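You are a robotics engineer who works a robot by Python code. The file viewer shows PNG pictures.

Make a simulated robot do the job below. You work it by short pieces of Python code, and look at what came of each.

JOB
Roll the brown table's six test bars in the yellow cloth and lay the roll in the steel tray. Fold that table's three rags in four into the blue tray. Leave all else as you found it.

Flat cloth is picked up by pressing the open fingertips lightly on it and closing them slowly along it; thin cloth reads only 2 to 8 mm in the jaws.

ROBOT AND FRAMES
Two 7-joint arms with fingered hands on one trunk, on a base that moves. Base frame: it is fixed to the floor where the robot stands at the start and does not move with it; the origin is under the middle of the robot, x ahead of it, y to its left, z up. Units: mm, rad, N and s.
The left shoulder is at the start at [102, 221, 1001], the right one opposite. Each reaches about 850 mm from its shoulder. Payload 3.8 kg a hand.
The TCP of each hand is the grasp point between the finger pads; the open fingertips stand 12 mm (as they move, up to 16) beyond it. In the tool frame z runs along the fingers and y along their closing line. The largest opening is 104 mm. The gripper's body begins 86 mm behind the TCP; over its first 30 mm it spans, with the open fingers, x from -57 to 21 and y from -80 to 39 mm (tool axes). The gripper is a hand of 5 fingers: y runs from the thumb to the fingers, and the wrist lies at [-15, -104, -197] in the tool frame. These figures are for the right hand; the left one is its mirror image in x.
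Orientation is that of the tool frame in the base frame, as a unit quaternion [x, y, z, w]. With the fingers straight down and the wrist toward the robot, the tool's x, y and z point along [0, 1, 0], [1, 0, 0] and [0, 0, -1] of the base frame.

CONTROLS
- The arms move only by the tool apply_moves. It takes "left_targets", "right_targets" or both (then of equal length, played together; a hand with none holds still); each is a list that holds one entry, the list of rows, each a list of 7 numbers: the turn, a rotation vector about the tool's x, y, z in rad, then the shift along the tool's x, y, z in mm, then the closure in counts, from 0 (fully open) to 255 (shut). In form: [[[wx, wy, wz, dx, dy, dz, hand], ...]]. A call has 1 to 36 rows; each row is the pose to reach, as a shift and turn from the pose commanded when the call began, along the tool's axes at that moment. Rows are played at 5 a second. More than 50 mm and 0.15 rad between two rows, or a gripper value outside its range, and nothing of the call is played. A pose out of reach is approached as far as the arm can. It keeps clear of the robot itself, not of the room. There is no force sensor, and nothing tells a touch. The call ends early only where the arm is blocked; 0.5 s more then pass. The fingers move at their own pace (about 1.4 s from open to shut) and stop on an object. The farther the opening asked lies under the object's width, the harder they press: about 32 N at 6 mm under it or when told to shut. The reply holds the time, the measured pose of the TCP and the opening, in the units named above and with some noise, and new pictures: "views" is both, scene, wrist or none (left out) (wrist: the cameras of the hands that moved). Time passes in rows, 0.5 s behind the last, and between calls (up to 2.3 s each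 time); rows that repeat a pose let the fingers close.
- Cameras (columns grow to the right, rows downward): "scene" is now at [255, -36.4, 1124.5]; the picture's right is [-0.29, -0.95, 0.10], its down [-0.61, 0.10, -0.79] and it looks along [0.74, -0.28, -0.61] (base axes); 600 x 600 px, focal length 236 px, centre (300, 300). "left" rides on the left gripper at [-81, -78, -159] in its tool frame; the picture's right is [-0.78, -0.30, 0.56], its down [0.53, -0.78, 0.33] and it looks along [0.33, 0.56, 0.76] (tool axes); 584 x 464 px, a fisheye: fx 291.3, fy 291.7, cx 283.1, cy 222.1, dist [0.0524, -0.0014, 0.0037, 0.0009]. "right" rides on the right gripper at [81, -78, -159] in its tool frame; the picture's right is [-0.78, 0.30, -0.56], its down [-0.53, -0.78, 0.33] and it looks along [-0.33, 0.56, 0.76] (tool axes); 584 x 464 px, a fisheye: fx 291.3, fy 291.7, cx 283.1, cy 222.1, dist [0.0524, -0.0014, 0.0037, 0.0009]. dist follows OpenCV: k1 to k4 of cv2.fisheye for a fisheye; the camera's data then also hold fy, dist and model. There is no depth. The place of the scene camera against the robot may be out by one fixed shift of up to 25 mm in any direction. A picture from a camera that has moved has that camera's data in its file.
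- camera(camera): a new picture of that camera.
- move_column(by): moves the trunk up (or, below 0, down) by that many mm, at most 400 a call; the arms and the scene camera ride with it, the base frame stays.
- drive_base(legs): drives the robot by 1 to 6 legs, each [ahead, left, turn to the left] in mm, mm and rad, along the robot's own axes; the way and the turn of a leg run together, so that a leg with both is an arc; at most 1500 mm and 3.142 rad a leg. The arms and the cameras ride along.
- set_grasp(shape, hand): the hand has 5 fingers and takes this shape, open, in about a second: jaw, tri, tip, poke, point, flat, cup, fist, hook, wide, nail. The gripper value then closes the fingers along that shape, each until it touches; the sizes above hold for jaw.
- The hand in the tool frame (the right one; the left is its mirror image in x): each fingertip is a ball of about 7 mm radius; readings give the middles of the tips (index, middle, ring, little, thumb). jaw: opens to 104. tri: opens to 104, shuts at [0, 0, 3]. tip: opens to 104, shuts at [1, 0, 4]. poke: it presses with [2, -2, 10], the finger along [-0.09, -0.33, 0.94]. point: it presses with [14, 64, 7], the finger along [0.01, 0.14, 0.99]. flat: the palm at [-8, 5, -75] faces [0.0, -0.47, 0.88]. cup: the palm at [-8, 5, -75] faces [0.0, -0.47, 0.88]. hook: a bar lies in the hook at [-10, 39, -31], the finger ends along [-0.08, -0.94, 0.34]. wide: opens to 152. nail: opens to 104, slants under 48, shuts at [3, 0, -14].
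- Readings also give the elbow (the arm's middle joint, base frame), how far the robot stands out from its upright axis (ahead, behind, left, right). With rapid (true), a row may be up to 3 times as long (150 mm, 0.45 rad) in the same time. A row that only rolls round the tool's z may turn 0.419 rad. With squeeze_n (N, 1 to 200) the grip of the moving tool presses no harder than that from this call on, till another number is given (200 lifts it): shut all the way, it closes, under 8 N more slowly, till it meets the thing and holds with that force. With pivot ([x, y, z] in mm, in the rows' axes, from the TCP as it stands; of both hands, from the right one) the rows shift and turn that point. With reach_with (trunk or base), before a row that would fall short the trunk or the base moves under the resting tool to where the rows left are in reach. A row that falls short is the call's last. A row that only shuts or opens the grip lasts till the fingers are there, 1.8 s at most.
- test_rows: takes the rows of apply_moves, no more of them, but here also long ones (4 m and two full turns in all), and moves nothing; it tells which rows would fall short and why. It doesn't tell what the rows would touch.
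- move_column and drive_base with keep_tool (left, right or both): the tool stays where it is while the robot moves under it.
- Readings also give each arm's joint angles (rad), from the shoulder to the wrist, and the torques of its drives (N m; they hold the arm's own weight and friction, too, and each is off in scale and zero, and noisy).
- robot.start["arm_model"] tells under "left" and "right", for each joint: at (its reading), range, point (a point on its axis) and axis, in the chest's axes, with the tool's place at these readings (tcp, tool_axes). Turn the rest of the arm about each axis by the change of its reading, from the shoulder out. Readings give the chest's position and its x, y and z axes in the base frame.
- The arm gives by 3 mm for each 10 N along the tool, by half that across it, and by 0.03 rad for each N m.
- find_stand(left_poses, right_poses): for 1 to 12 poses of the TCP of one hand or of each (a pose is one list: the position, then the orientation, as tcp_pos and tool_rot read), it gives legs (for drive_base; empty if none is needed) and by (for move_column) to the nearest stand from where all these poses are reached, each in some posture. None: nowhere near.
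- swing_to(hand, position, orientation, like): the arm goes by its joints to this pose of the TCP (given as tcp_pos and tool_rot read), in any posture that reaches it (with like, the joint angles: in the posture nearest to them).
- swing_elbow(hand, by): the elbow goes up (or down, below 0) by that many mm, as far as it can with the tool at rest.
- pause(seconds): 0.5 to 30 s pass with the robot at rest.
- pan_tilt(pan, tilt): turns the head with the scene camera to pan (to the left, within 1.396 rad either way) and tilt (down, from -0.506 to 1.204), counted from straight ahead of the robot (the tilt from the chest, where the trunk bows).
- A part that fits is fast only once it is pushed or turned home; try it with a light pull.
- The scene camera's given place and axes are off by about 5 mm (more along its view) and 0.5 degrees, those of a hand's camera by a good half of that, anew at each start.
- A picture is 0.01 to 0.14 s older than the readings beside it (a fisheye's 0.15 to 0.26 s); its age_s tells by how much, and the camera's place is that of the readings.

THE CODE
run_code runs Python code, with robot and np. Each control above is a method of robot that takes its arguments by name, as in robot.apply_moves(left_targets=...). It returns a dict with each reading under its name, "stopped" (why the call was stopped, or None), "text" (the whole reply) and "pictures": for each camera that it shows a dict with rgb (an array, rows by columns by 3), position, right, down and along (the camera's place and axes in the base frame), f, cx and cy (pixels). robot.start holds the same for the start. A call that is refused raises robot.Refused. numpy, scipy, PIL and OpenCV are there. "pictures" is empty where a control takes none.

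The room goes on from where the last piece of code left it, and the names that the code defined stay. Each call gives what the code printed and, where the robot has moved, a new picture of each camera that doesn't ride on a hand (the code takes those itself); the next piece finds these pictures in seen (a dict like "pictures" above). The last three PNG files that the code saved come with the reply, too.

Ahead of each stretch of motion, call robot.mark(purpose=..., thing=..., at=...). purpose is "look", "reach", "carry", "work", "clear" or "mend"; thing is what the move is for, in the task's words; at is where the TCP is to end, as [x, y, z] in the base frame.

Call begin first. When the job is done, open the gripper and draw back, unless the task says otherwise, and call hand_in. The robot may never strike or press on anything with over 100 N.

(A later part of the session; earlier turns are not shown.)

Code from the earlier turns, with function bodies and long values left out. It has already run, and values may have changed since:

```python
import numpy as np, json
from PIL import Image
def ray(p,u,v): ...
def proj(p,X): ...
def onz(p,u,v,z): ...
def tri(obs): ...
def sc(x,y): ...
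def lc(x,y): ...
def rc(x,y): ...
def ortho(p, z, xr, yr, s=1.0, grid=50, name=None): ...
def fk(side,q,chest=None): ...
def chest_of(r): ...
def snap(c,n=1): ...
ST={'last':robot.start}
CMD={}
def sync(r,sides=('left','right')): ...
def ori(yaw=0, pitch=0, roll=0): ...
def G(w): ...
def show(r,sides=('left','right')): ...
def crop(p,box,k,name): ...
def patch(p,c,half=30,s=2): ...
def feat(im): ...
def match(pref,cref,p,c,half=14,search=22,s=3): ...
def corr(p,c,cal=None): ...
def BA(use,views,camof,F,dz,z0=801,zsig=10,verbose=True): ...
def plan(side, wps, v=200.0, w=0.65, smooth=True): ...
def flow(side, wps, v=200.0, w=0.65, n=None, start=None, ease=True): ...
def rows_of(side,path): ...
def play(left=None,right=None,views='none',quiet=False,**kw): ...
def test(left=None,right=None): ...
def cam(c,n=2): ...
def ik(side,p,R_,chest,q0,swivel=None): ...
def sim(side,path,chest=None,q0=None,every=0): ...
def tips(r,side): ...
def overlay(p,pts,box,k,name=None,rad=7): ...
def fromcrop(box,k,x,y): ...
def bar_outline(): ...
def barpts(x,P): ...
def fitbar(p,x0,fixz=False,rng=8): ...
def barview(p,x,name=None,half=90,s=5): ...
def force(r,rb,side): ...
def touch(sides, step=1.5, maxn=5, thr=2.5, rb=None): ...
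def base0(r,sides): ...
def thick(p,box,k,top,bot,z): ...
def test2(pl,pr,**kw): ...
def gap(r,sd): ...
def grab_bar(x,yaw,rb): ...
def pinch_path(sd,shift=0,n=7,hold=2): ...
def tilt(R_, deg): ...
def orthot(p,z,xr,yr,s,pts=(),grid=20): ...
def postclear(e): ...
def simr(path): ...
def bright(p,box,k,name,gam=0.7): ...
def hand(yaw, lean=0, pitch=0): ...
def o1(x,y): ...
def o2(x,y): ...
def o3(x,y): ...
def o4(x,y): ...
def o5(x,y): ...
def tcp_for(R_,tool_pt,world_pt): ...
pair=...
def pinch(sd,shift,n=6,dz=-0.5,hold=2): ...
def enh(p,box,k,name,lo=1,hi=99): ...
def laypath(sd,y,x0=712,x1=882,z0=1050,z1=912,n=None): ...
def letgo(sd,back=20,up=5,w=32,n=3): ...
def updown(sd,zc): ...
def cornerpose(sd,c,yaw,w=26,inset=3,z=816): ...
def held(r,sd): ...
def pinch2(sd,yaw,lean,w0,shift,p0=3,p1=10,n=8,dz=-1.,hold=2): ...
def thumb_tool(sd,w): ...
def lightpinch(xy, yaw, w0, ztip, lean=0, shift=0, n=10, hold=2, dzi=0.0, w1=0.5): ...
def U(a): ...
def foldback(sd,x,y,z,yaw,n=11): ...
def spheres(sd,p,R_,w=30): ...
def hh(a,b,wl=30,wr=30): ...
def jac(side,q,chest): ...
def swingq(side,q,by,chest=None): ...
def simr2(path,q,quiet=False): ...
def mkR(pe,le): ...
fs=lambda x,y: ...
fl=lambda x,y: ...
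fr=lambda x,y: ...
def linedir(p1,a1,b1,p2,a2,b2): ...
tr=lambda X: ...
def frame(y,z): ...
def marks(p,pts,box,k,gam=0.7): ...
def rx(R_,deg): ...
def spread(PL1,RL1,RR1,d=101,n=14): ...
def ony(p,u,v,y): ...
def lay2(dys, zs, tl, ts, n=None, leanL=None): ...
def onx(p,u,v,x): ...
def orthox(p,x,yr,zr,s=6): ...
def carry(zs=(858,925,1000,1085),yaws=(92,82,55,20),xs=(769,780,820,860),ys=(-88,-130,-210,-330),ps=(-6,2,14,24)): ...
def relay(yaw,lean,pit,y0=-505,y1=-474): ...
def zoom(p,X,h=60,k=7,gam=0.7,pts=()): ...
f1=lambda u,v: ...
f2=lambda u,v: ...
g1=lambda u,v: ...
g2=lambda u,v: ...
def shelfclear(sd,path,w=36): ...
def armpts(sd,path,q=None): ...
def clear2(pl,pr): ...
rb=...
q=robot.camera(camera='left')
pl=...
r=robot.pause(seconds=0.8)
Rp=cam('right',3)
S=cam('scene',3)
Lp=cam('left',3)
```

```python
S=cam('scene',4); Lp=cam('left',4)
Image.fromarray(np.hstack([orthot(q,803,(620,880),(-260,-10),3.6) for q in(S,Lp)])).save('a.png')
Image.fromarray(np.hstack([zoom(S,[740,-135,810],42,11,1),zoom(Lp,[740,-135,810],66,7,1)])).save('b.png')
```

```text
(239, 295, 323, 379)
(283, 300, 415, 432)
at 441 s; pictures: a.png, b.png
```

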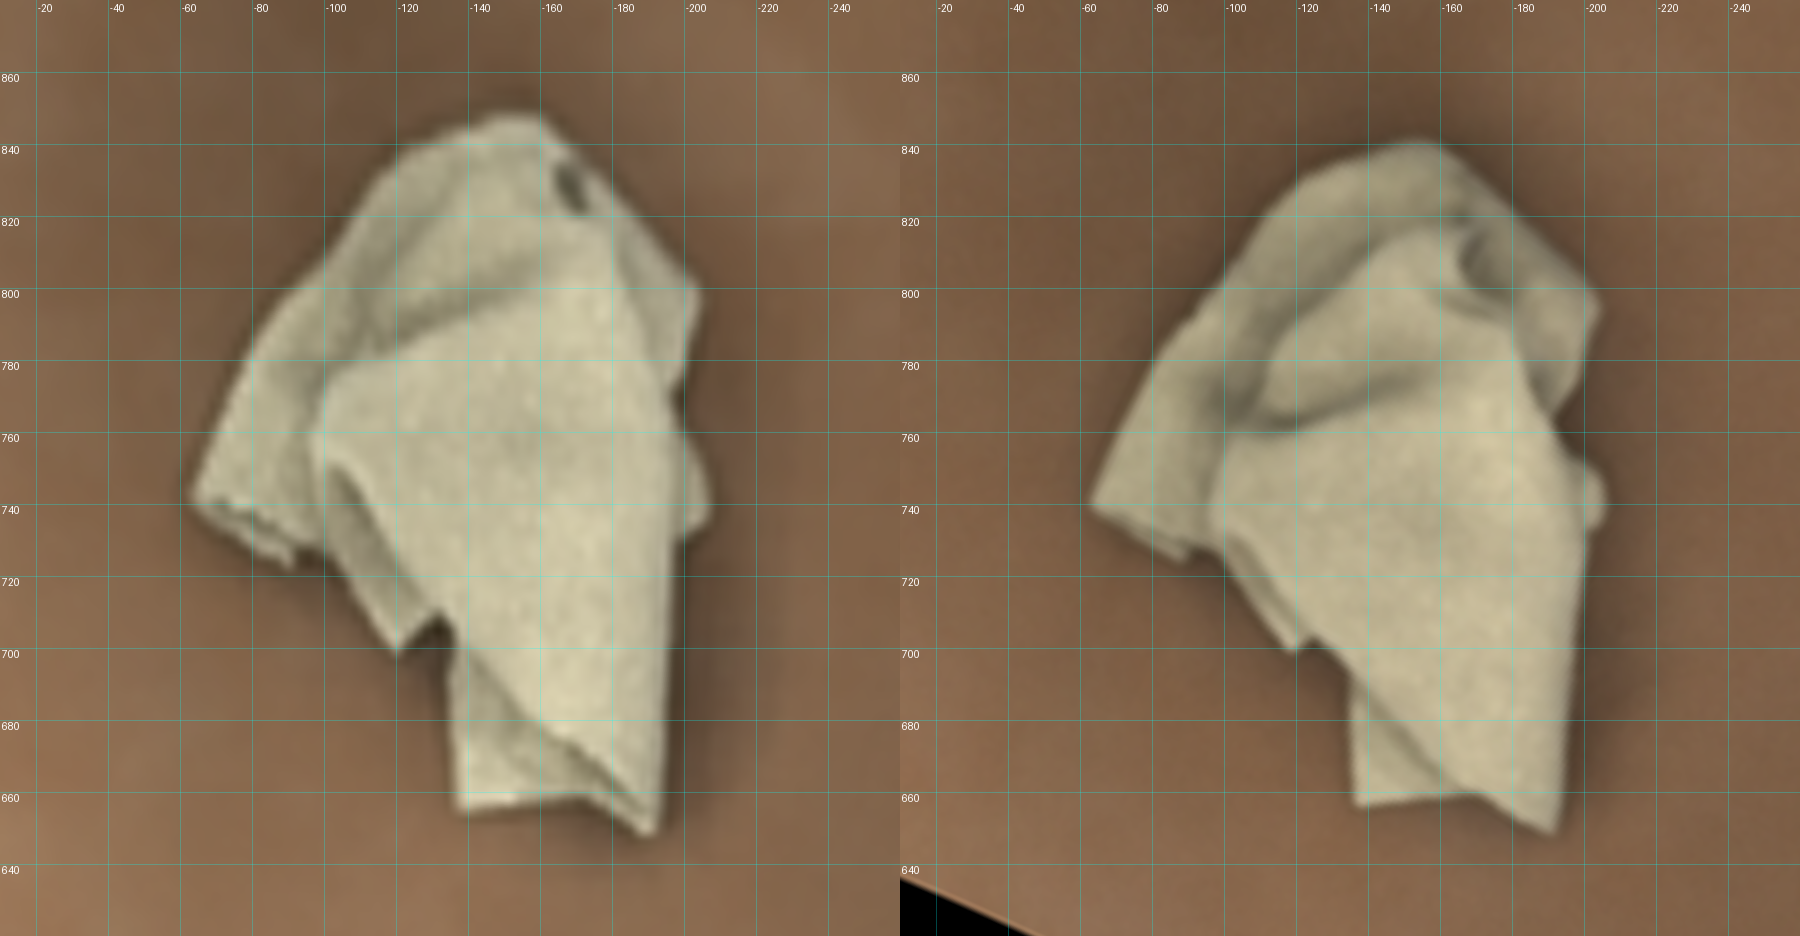

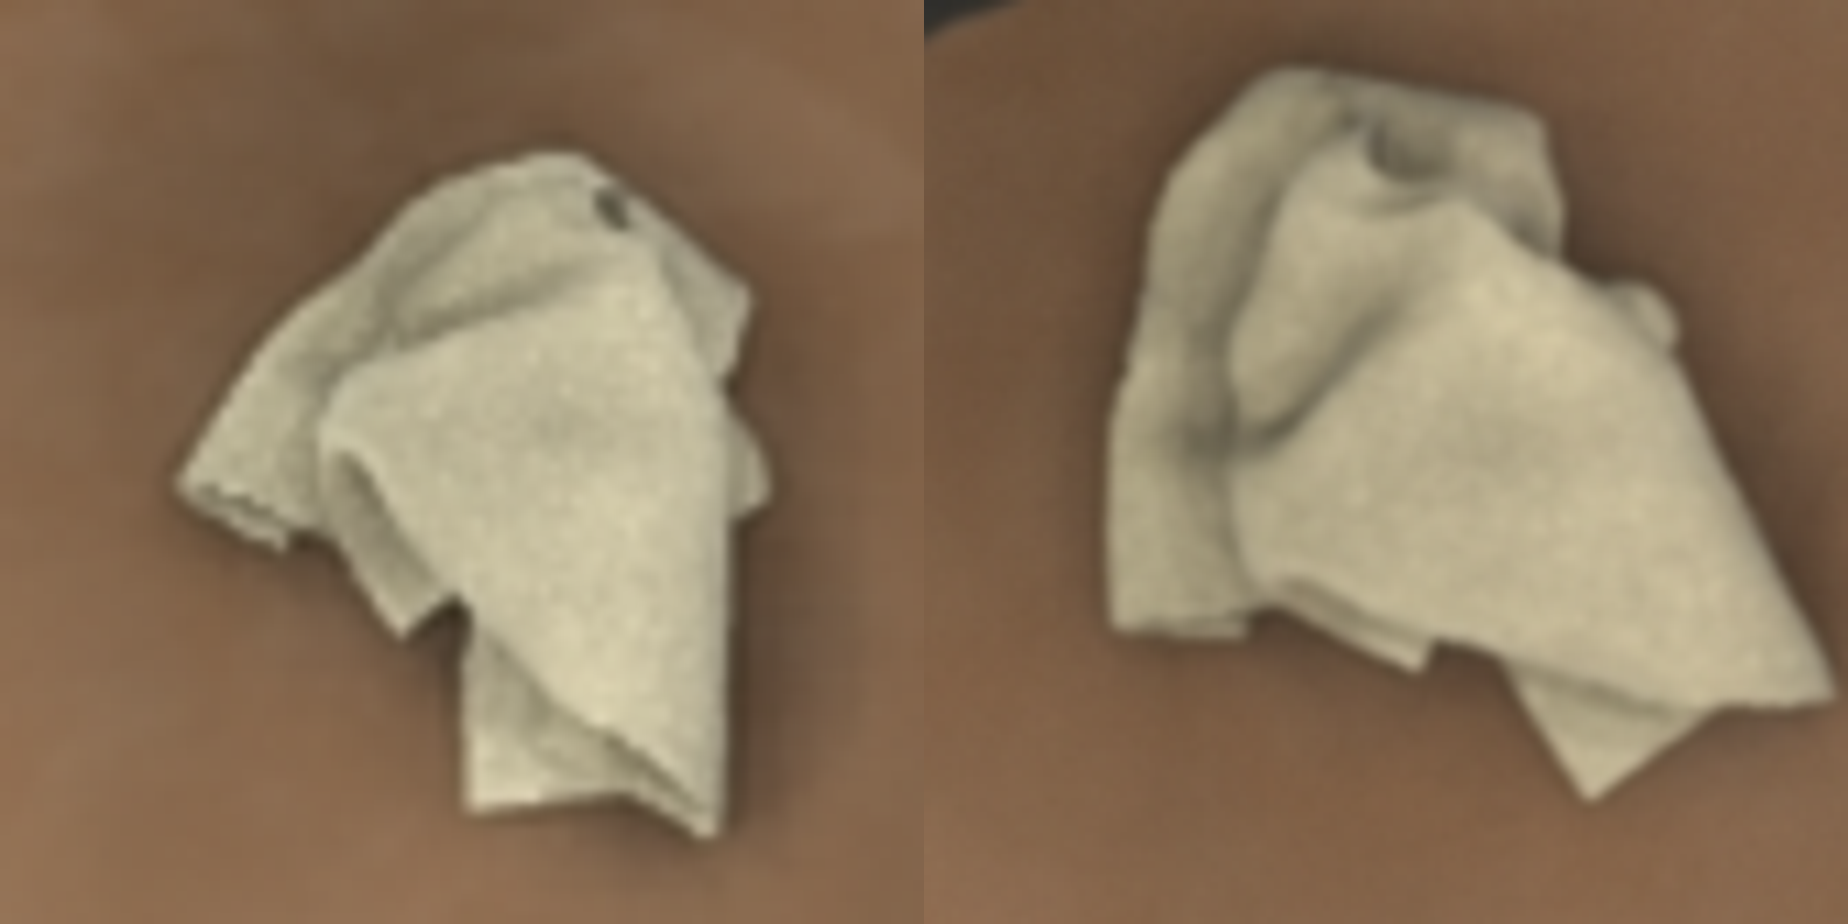

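```python
pl=flow('left',[dict(p=[740,-60,1080],R=hand(-10,28,8),t=0.8),dict(p=[715,25,1000],R=hand(-10,45,8),g=G(56),t=1.0)],v=200)
pr=flow('right',[dict(p=[790,-320,1000],R=hand(12,2,18),t=0.8),dict(p=[735,-215,925],R=hand(30,18,8),g=G(38),t=0.8),dict(p=[706,-150,868],R=hand(41,26,2),g=G(36),t=0.8)],v=220)
m=simr(pr); sim('left',pl); print(clear2(pl,pr))
if test2(pl,pr) and m>105:
    robot.mark(purpose='mend',thing='cream rag, middle of an edge',at=[712,-153,812])
    r=play(left=pl,right=pr); rb=base0(r,['right'])
    R1=cam('right',3); S1=S; L1=Lp; L2=cam('left',3)
    pair(L2,R1,'b.png',bl=(150,100,584,464),br=(60,100,494,464),k=2)
    Image.fromarray(zoom(R1,[705,-150,815],105,5,1)).save('a.png')
```

```text
post clearance of the elbow centre 143 at [ 402.48 -482.41  959.67] end elbow [ 406.53 -433.57  948.23] q [0.23, 0.28, -0.71, 2.04, -0.22, -1.39, 0.09] err 0.0
left end elbow [ 299.96  274.07 1052.98] wrist [ 610.14  184.   1117.24] q [0.48, 0.85, -0.45, 1.9, 1.46, -0.88, 0.4] worst 0.0 min-y elbow [ 456.32  196.24 1099.34]
([166, 177, 186, 190, 189, 185, 179, 175, 170, 151, 135, 118, 106], -542)
13 every row is in reach
t 443.9 stopped None base [253.9, -176.7, 0.202] chest [244.5, -178.6, 1229.5] out [550.0, 360.0, 510.0, 350.0]
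  left [716.1  25.7 999.7] err [ 1.1  0.7 -0.3] [0.002, 0.003, -0.002] w 53.4 elbow [300.8, 271.0, 1049.0] q [0.468, 0.834, -0.435, 1.892, 1.44, -0.897, 0.398]
  right [ 706.9 -149.9  866.3] err [ 0.9  0.1 -1.7] [0.0, -0.003, 0.004] w 36.9 elbow [404.0, -431.8, 948.0] q [0.22, 0.271, -0.709, 2.039, -0.229, -1.377, 0.093]
(114, 174, 324, 384)
at 444 s; pictures: scene, b.png, a.png
```

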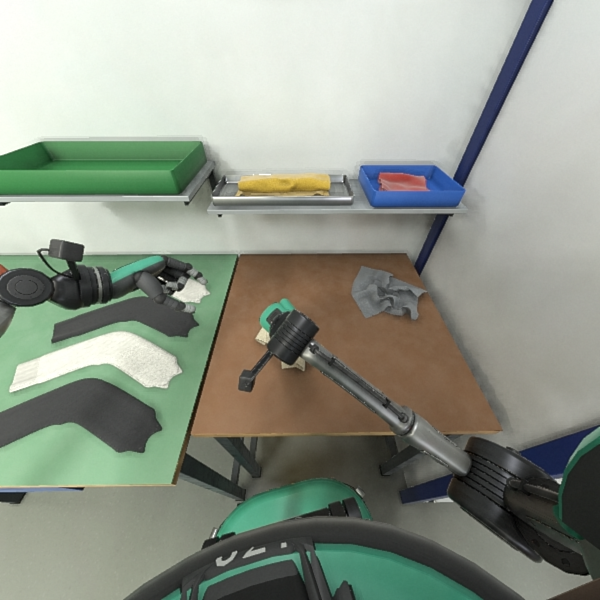

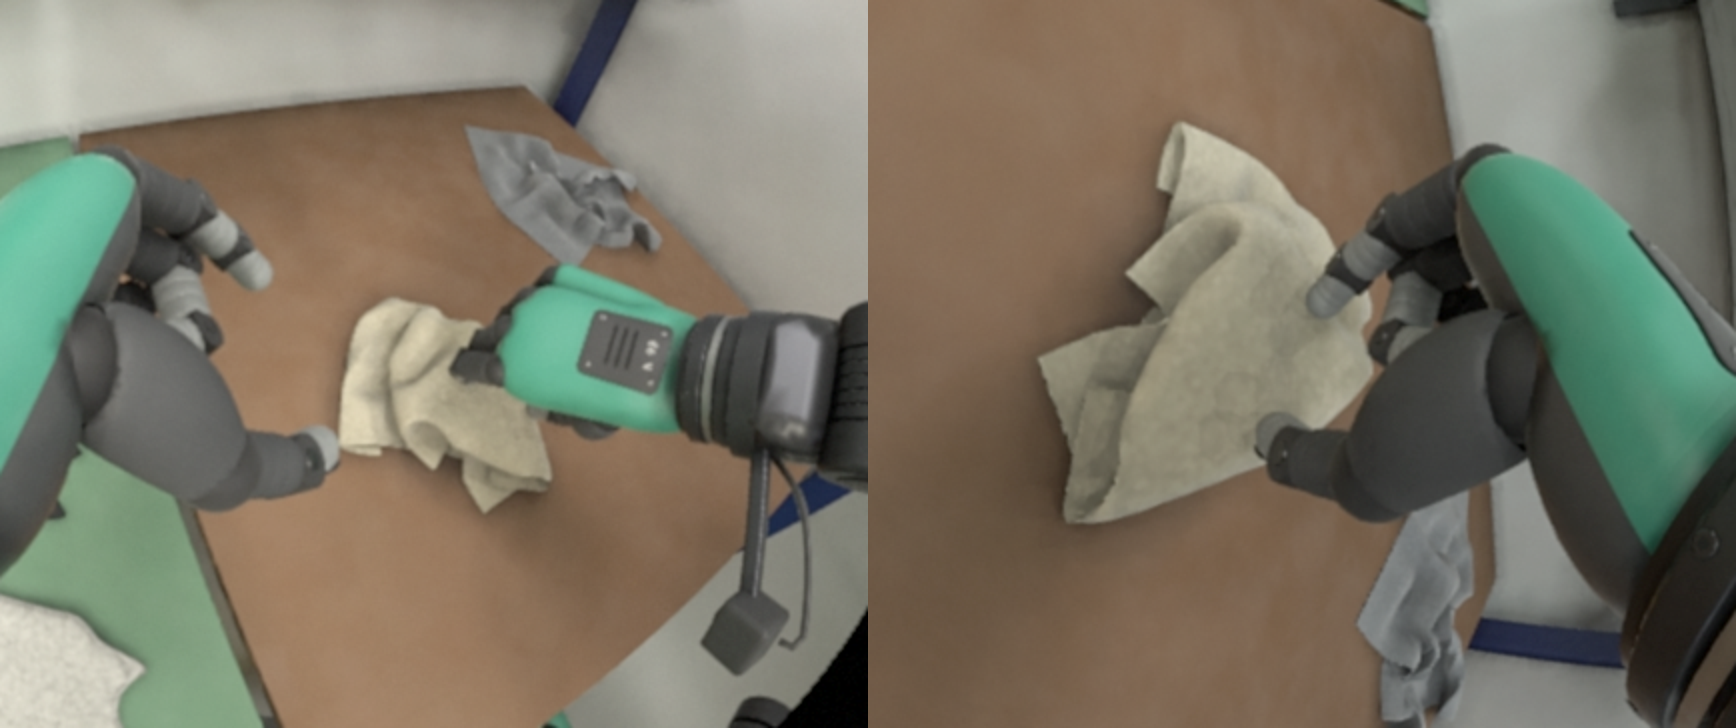

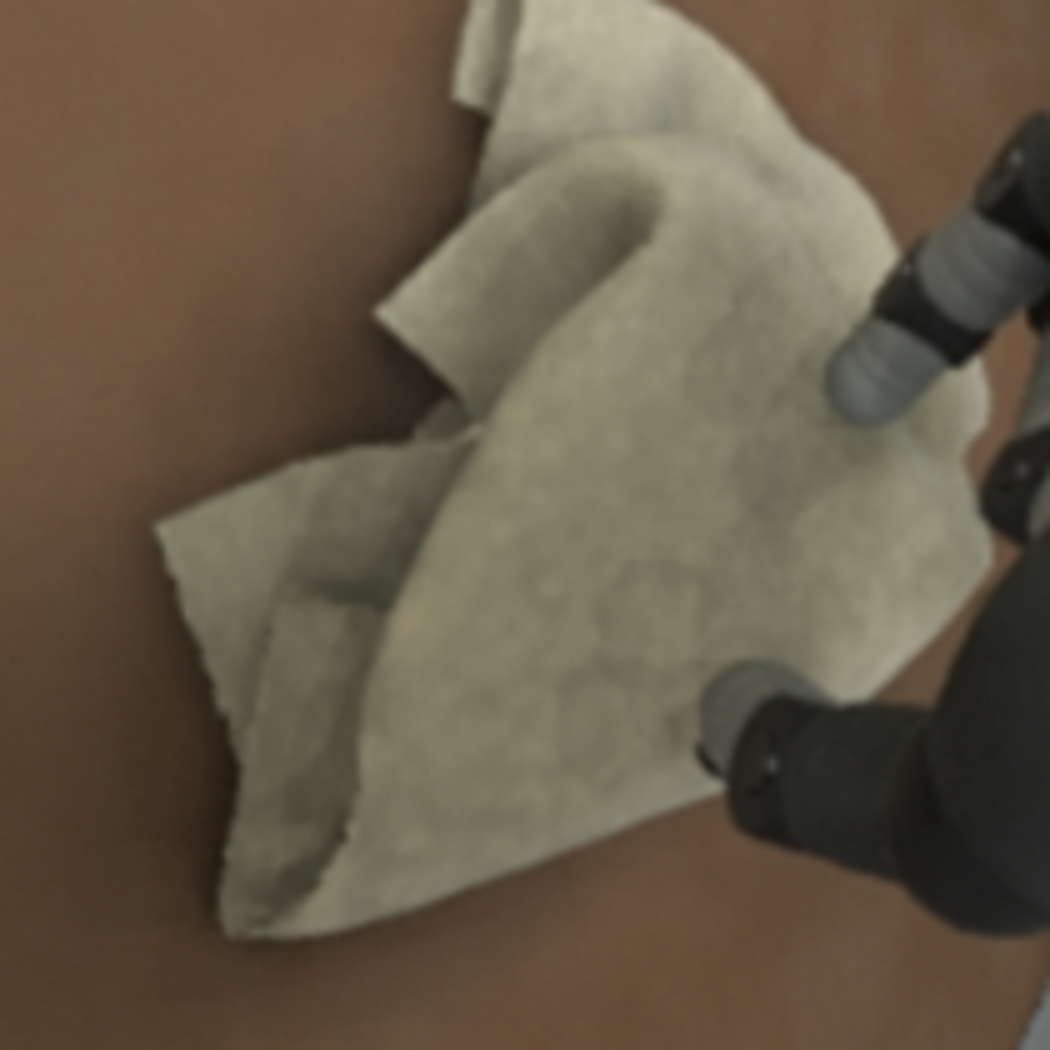

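```python
fr=lambda u,v:(R1,114+u/5-.5,174+v/5-.5); fs=lambda u,v:(S1,239+u/11-.5,295+v/11-.5); fl=lambda u,v:(L1,283+(u-924)/7-.5,300+v/7-.5); f2=lambda u,v:(L2,150+u/2-.25,100+v/2-.25)
for nm,o in dict(tip=[fr(228,935),fs(712,835),fl(1828,700),f2(550,487)],kb=[fr(375,315),fs(403,637),fl(1422,668),f2(433,470)],flat=[fr(157,525),fs(468,812),fl(1592,800),f2(486,512)],loop=[fr(660,195),fs(345,445),fl(1290,572)]).items(): print(nm,*tri(o))
def curve(p1,pts1,p2,poly2,zr=(798,860)):
    poly2=np.array(poly2,float); dense=np.vstack([np.linspace(a,b,30) for a,b in zip(poly2[:-1],poly2[1:])]); out=[]
    for u,v in pts1:
        zs=np.arange(*zr,0.25); X=np.array([onz(p1,u,v,z) for z in zs]); uv=proj(p2,X)
        d=np.linalg.norm(uv[:,None]-dense[None],axis=2).min(1); out.append(X[d.argmin()])
    return np.array(out)
top=[(228,935),(275,925),(320,882),(352,820),(362,740),(378,650),(410,565),(460,470),(510,385),(555,325),(610,275),(650,235),(662,195)]
poly=[fl(*a)[1:] for a in[(1828,700),(1780,705),(1715,706),(1650,705),(1590,685),(1510,658),(1440,638),(1370,615),(1320,585),(1290,572)]]
E=curve(R1,[fr(*a)[1:] for a in top],L1,poly); print(E)
L=np.r_[0,np.cumsum(np.linalg.norm(np.diff(E,axis=0),axis=1))]; print(L)
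print('Ka',[onz(*fr(280,600),z) for z in(804,808,812)])
enh(S1,(255,325,315,380),16,'a.png'); enh(R1,(130,180,270,370),6,'b.png')
```

```text
tip [ 646.92 -190.78  803.18] [3.4, 1.5, 2.2, 2.2]
kb [ 699.12 -118.16  798.57] [3.9, 2.7, 1.1, 1.8]
flat [ 655.06 -136.54  798.81] [3.4, 1.7, 1.4, 1.9]
loop [ 728.15 -106.21  834.25] [2.4, 2.5, 1.6]
[[ 645.95 -191.91  798.  ]
 [ 648.79 -189.58  806.5 ]
 [ 652.11 -182.45  815.5 ]
 [ 656.57 -174.42  820.25]
 [ 662.04 -165.41  819.5 ]
 [ 669.22 -155.53  818.25]
 [ 679.41 -147.05  816.5 ]
 [ 691.14 -136.74  817.75]
 [ 701.08 -126.82  821.  ]
 [ 708.82 -119.77  824.75]
 [ 716.34 -114.12  830.5 ]
 [ 723.55 -109.53  833.5 ]
 [ 727.44 -104.01  834.  ]]
[  0.     9.26  21.21  31.55  42.13  54.4   67.78  83.44  97.85 108.97 120.   129.05 135.83]
Ka [array([ 665.47, -148.21,  804.  ]), array([ 662.77, -146.95,  808.  ]), array([ 660.07, -145.69,  812.  ])]
at 444 s; pictures: a.png, b.png
```

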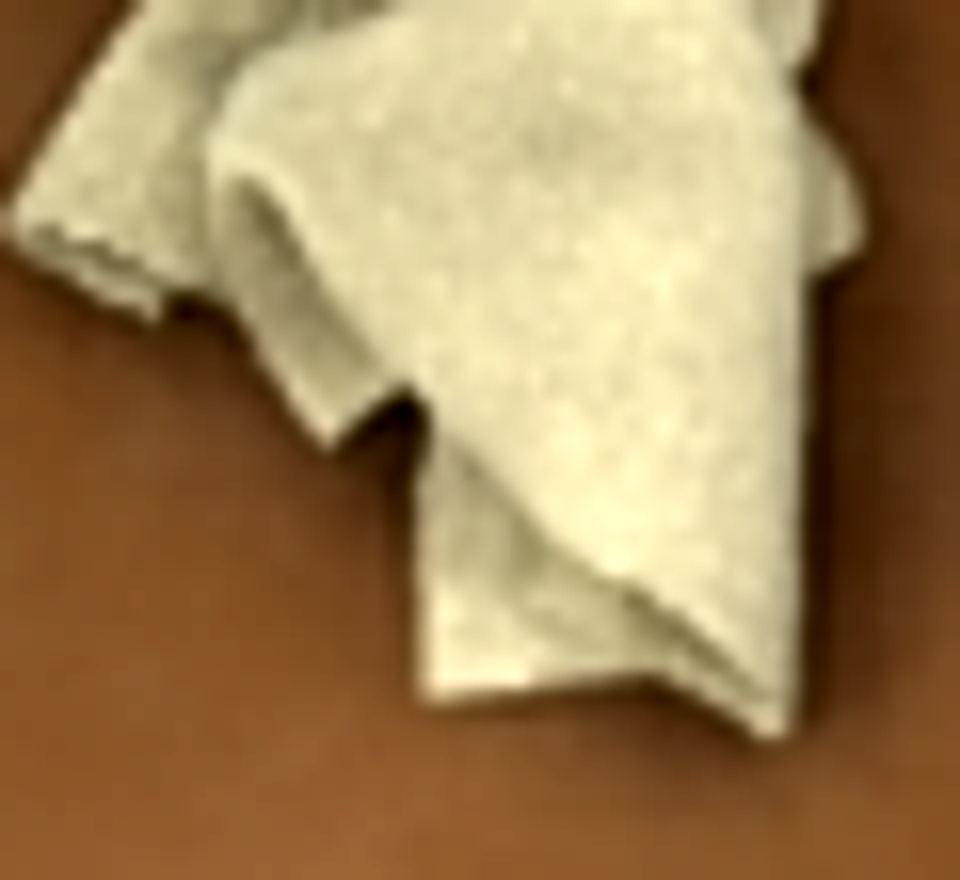

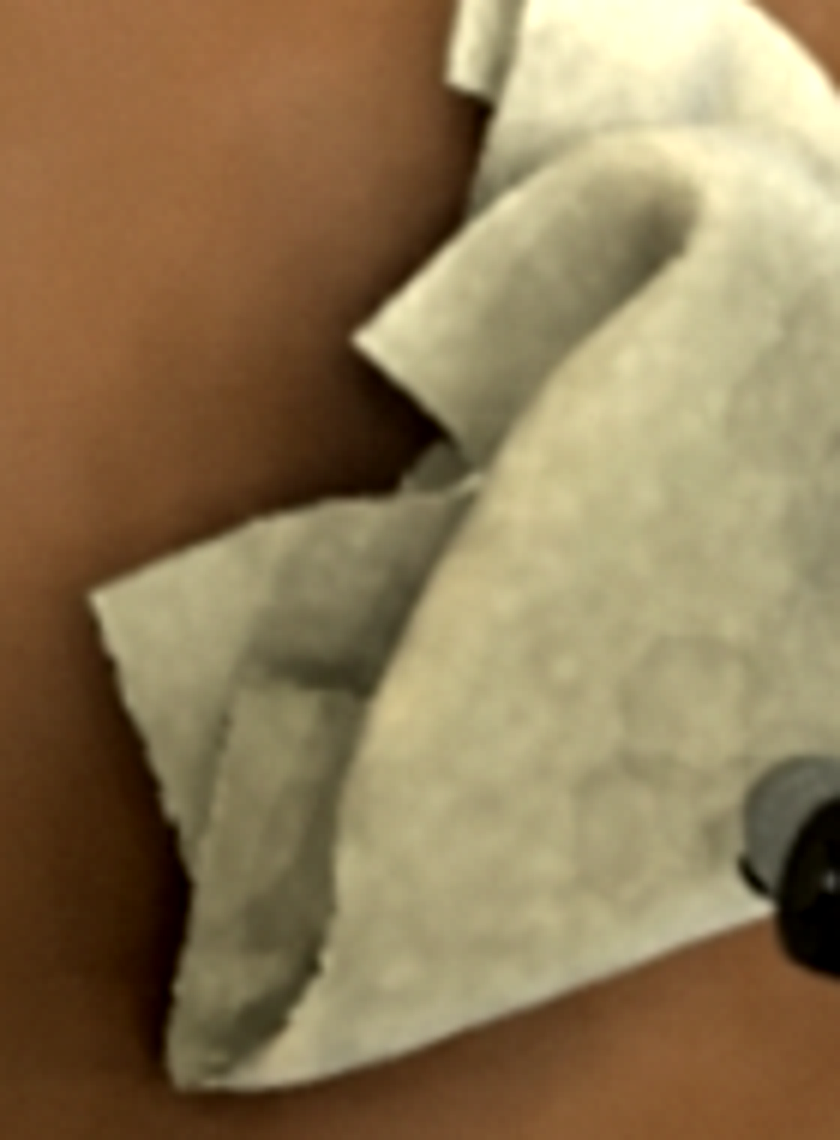

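```python
Pm=np.array([695.5,-155.,815.]); Rc=hand(42,26,1)
print('free',rb['right_fingertips'][0],rb['right_fingertips'][4])
r=play(right=flow('right',[dict(p=Pm+[0,0,18],R=Rc,t=0.6),dict(p=Pm,t=0.5)],v=80),quiet=True)
print(CMD['right'][0][2],r['right_fingertips'][0],r['right_fingertips'][4],tips(r,'right')[[0,4],2],force(r,rb,'right'))
for i in range(4):
    if force(r,rb,'right')[0]>2.6: break
    r=play(right=plan('right',[dict(p=CMD['right'][0]-[0,0,1.8],n=1)]),quiet=True)
    print(CMD['right'][0][2],r['right_fingertips'][0],r['right_fingertips'][4],tips(r,'right')[[0,4],2],force(r,rb,'right'))
R2=cam('right',2); enh(R2,(150,150,390,430),4,'b.png')
```

```text
free [1.3, 24.5, 4.4] [0.4, -26.5, 3.4]
815.0 [0.7, 25.4, 4.6] [-1.5, -25.4, 2.6] [810.76 812.33] (2.7638815105178343, 0.525080545001497)
at 446 s; pictures: scene, b.png
```

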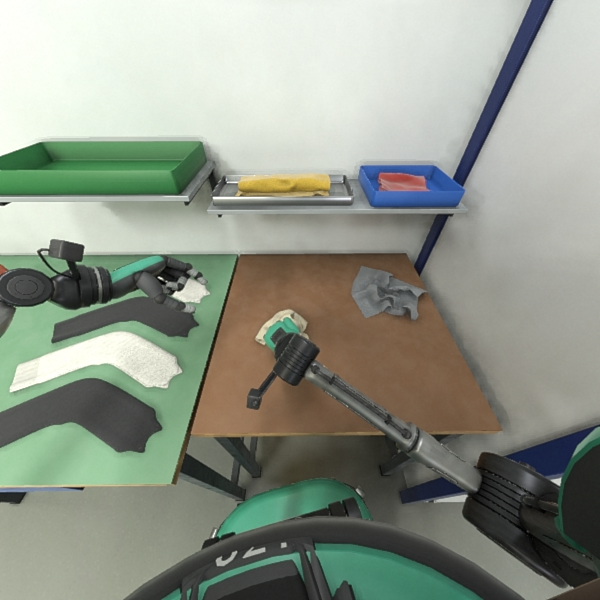

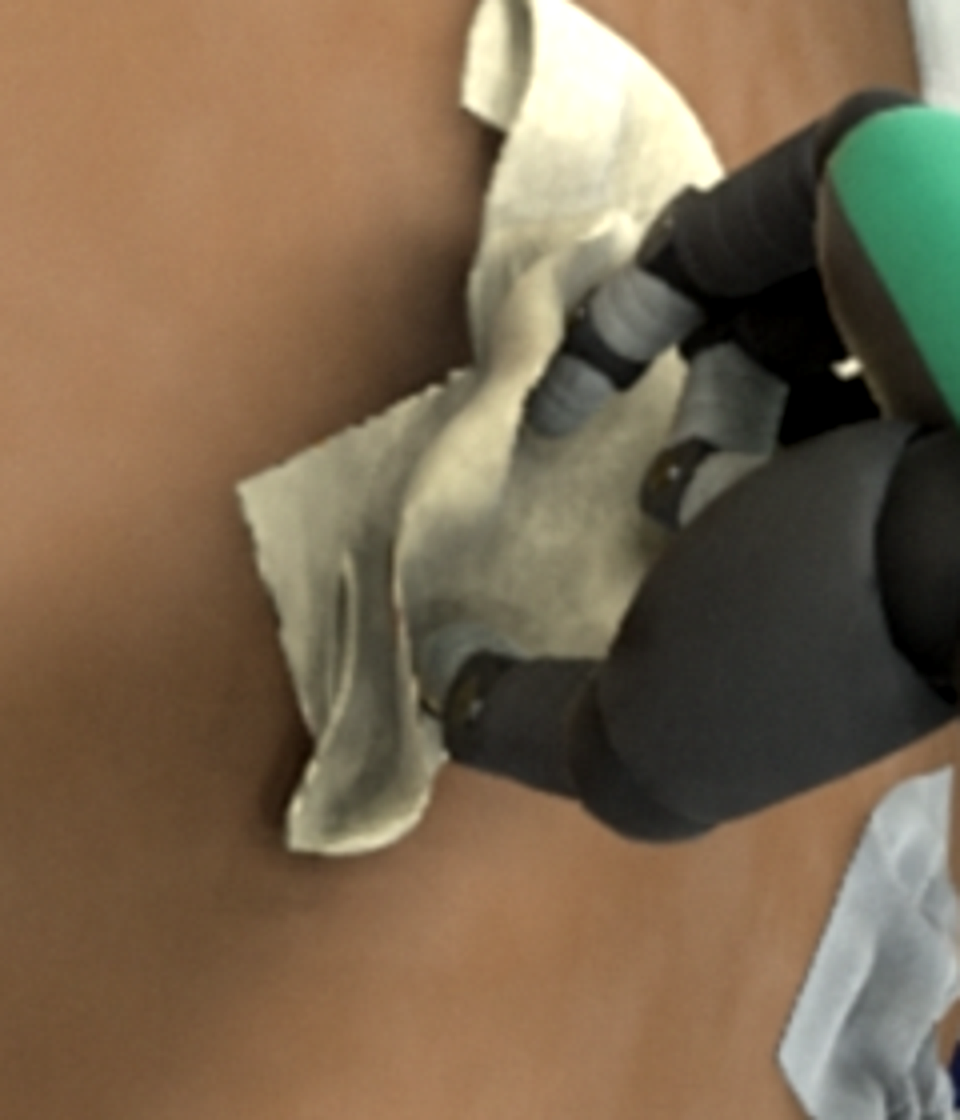

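```python
r=play(right=pinch2('right',42,26,36,0,p0=1,p1=2.5,n=8,dz=-1,hold=2),squeeze_n=14); print(held(r,'right'),force(r,rb,'right'),r['right_fingertips'])
R2=cam('right',2); L2=cam('left',2); enh(R2,(150,150,390,430),4,'b.png'); enh(L2,(300,200,450,380),6,'a.png')
```

```text
t 447.7 stopped None base [253.9, -176.8, 0.202] chest [244.0, -178.9, 1229.5] out [550.0, 360.0, 510.0, 360.0]
  right [ 696.3 -155.   812.9] err [ 0.8  0.  -1.1] [-0.002, 0.001, -0.001] w 10.4 elbow [383.9, -449.0, 946.1] q [0.14, 0.316, -0.73, 1.967, -0.269, -1.211, 0.147]
13.6 (2.7558720930018135, 0.5194732793993645) [[0.8, 6.6, 1.2], [-9.1, -1.7, -58.6], [-25.2, -5.4, -65.2], [-36.6, -4.9, -70.9], [0.5, -7.0, 1.2]]
at 448 s; pictures: scene, b.png, a.png
```

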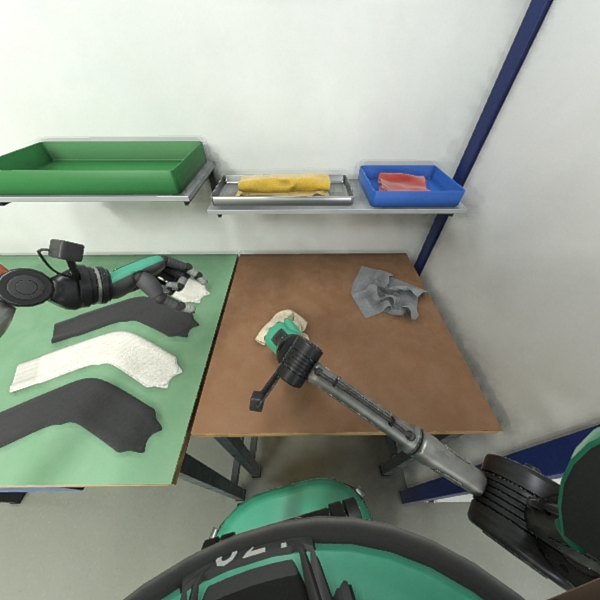

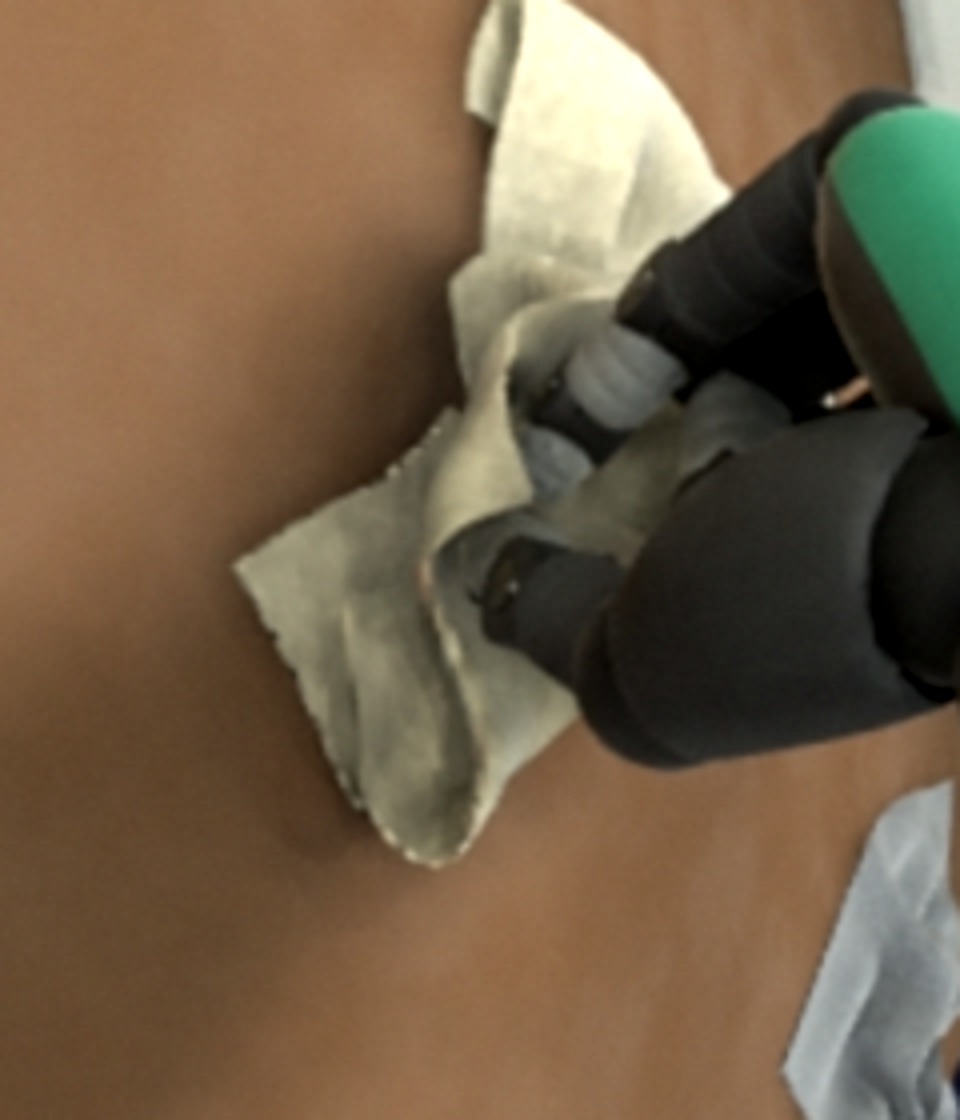

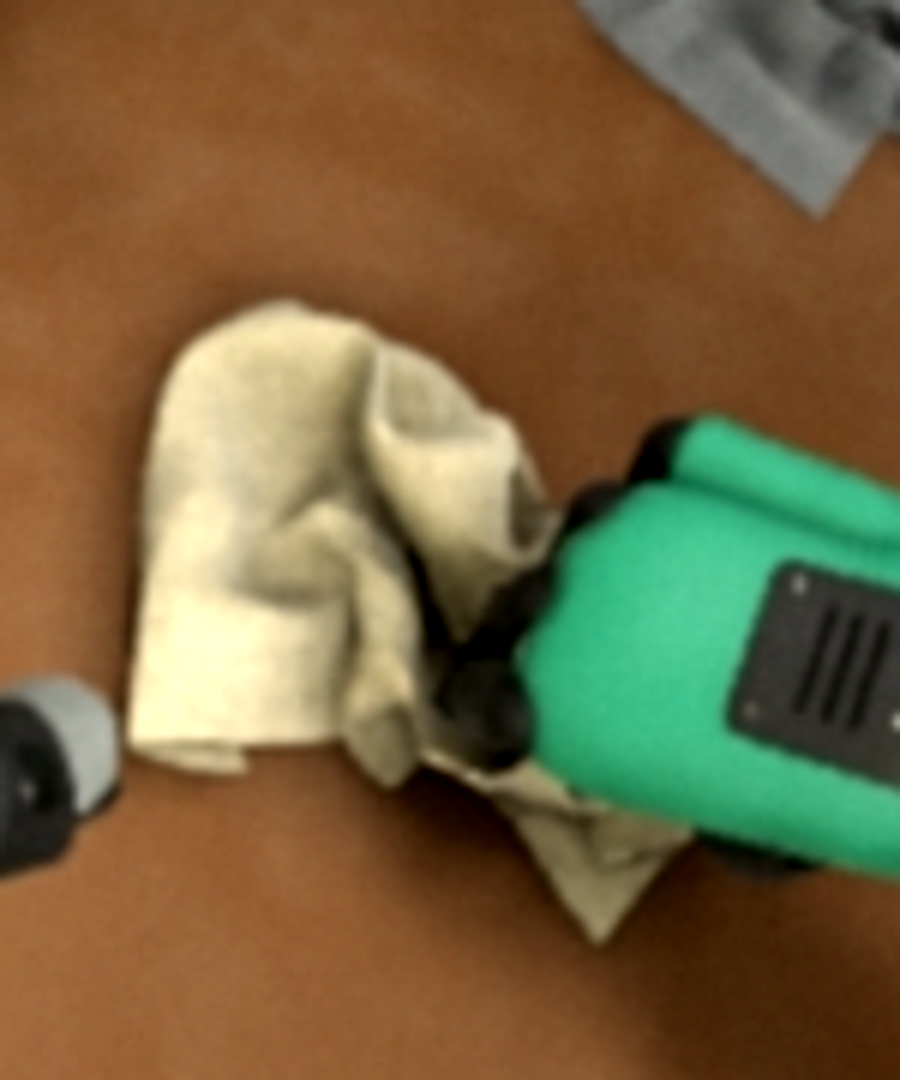

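```python
pr=flow('right',[dict(p=[697,-158,850],R=hand(40,20,2),t=0.6),dict(p=[710,-175,930],R=hand(28,-2,4),t=0.8),dict(p=[725,-190,1005],R=hand(12,-24,6),t=0.8)],v=130)
m=simr(pr); print(clear2([tuple(CMD['left'])],pr))
robot.mark(purpose='work',thing='cream rag, first fold',at=pr[-1][0].tolist())
r=play(right=pr); print(held(r,'right'))
S=cam('scene',2); Lp=cam('left',2); Rp=cam('right',2)
crop(S,(220,190,400,390),5,'a.png')
pair(Lp,Rp,'b.png',bl=(150,60,584,464),br=(60,60,494,464),k=2)
```

```text
post clearance of the elbow centre 180 at [ 385.51 -448.16  945.97] end elbow [ 399.75 -394.57  942.89] q [0.21, 0.08, -0.11, 2.29, 0.31, -1.59, 0.44] err 0.0
([129, 126, 124, 130, 141, 151, 160, 168, 178, 184, 190], -508)
t 450.4 stopped None base [253.9, -176.8, 0.202] chest [244.4, -179.0, 1230.3] out [550.0, 360.0, 510.0, 340.0]
  right [ 725.9 -191.4 1003.7] err [ 0.9 -1.4 -1.3] [0.002, -0.002, -0.001] w 10.1 elbow [411.9, -433.9, 950.8] q [0.222, 0.23, -0.159, 2.285, 0.384, -1.536, 0.559]
15.1
at 452 s; pictures: scene, a.png, b.png
```

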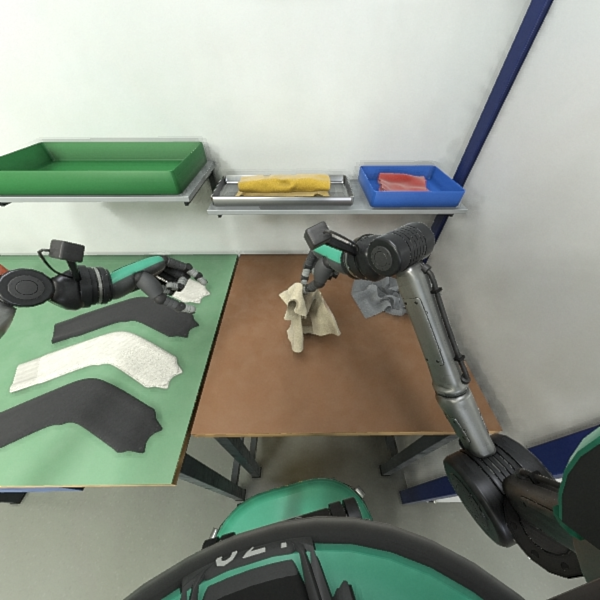

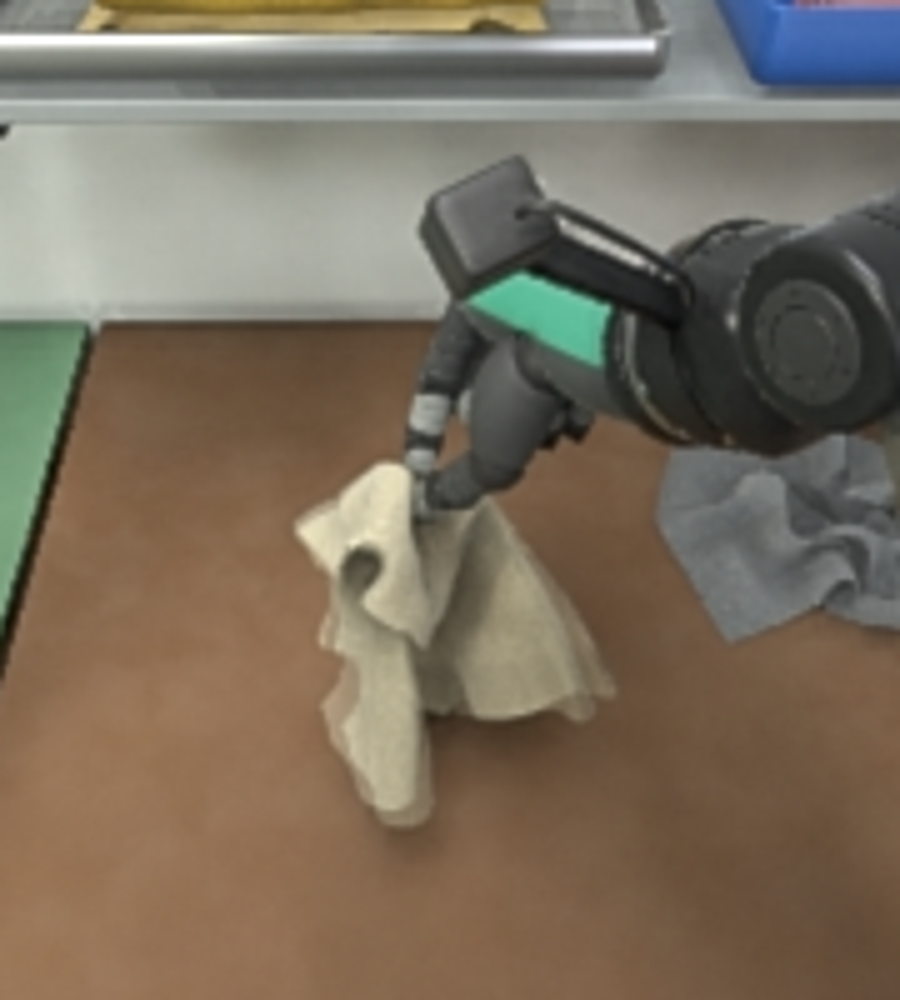

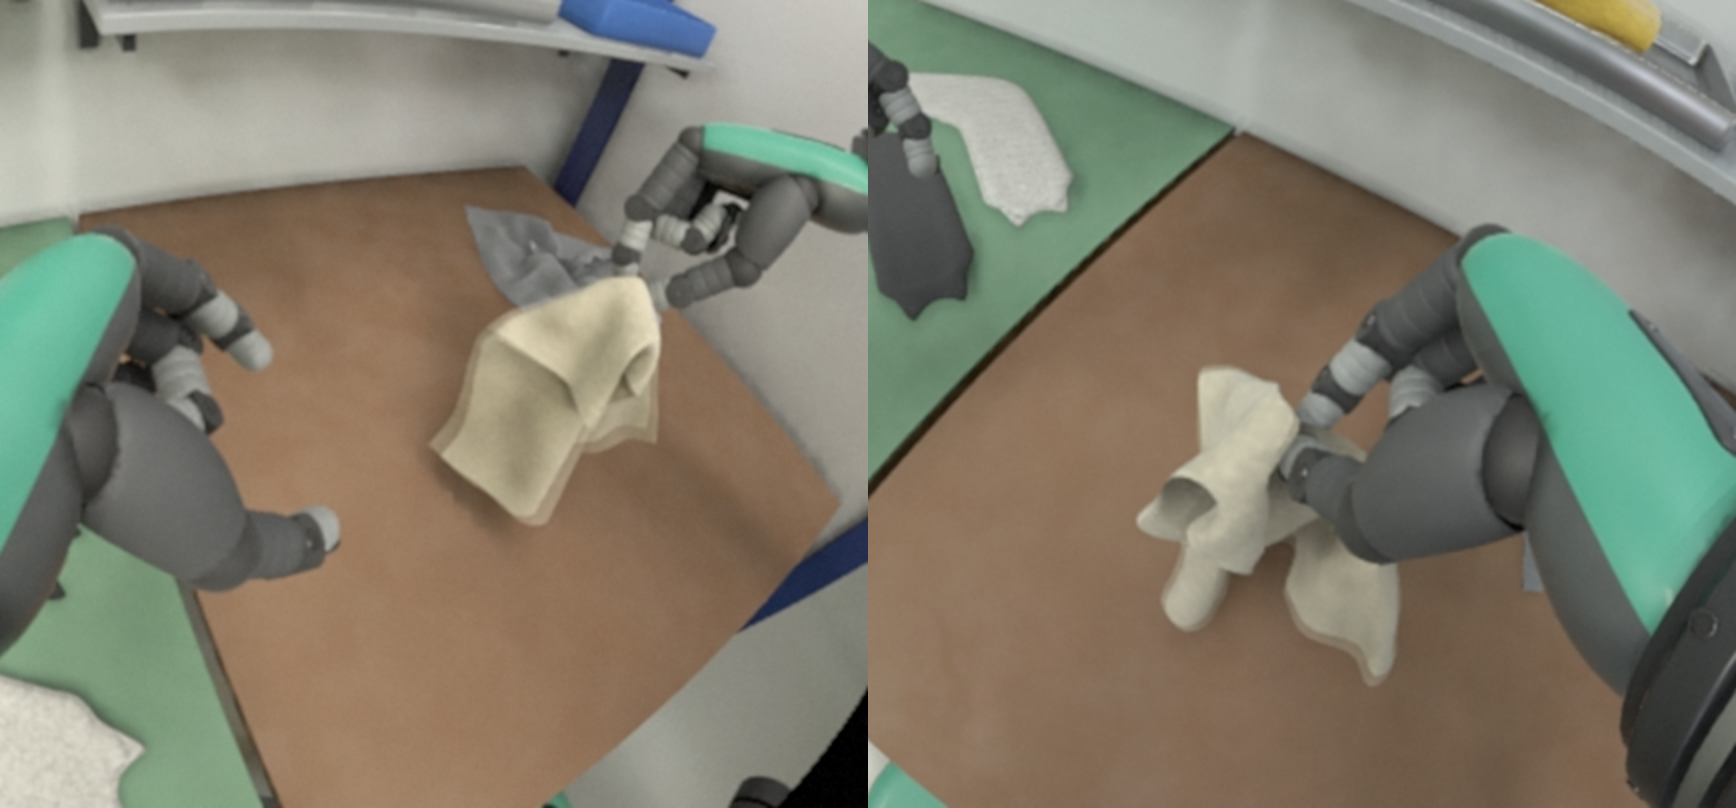

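```python
S=cam('scene',4); Lp=cam('left',4); Rp=cam('right',4)
enh(S,(265,265,355,365),11,'a.png'); enh(Lp,(350,170,500,335),7,'b.png'); enh(Rp,(180,225,345,415),6,'c.png')
```

```text
at 455 s; pictures: a.png, b.png, c.png
```

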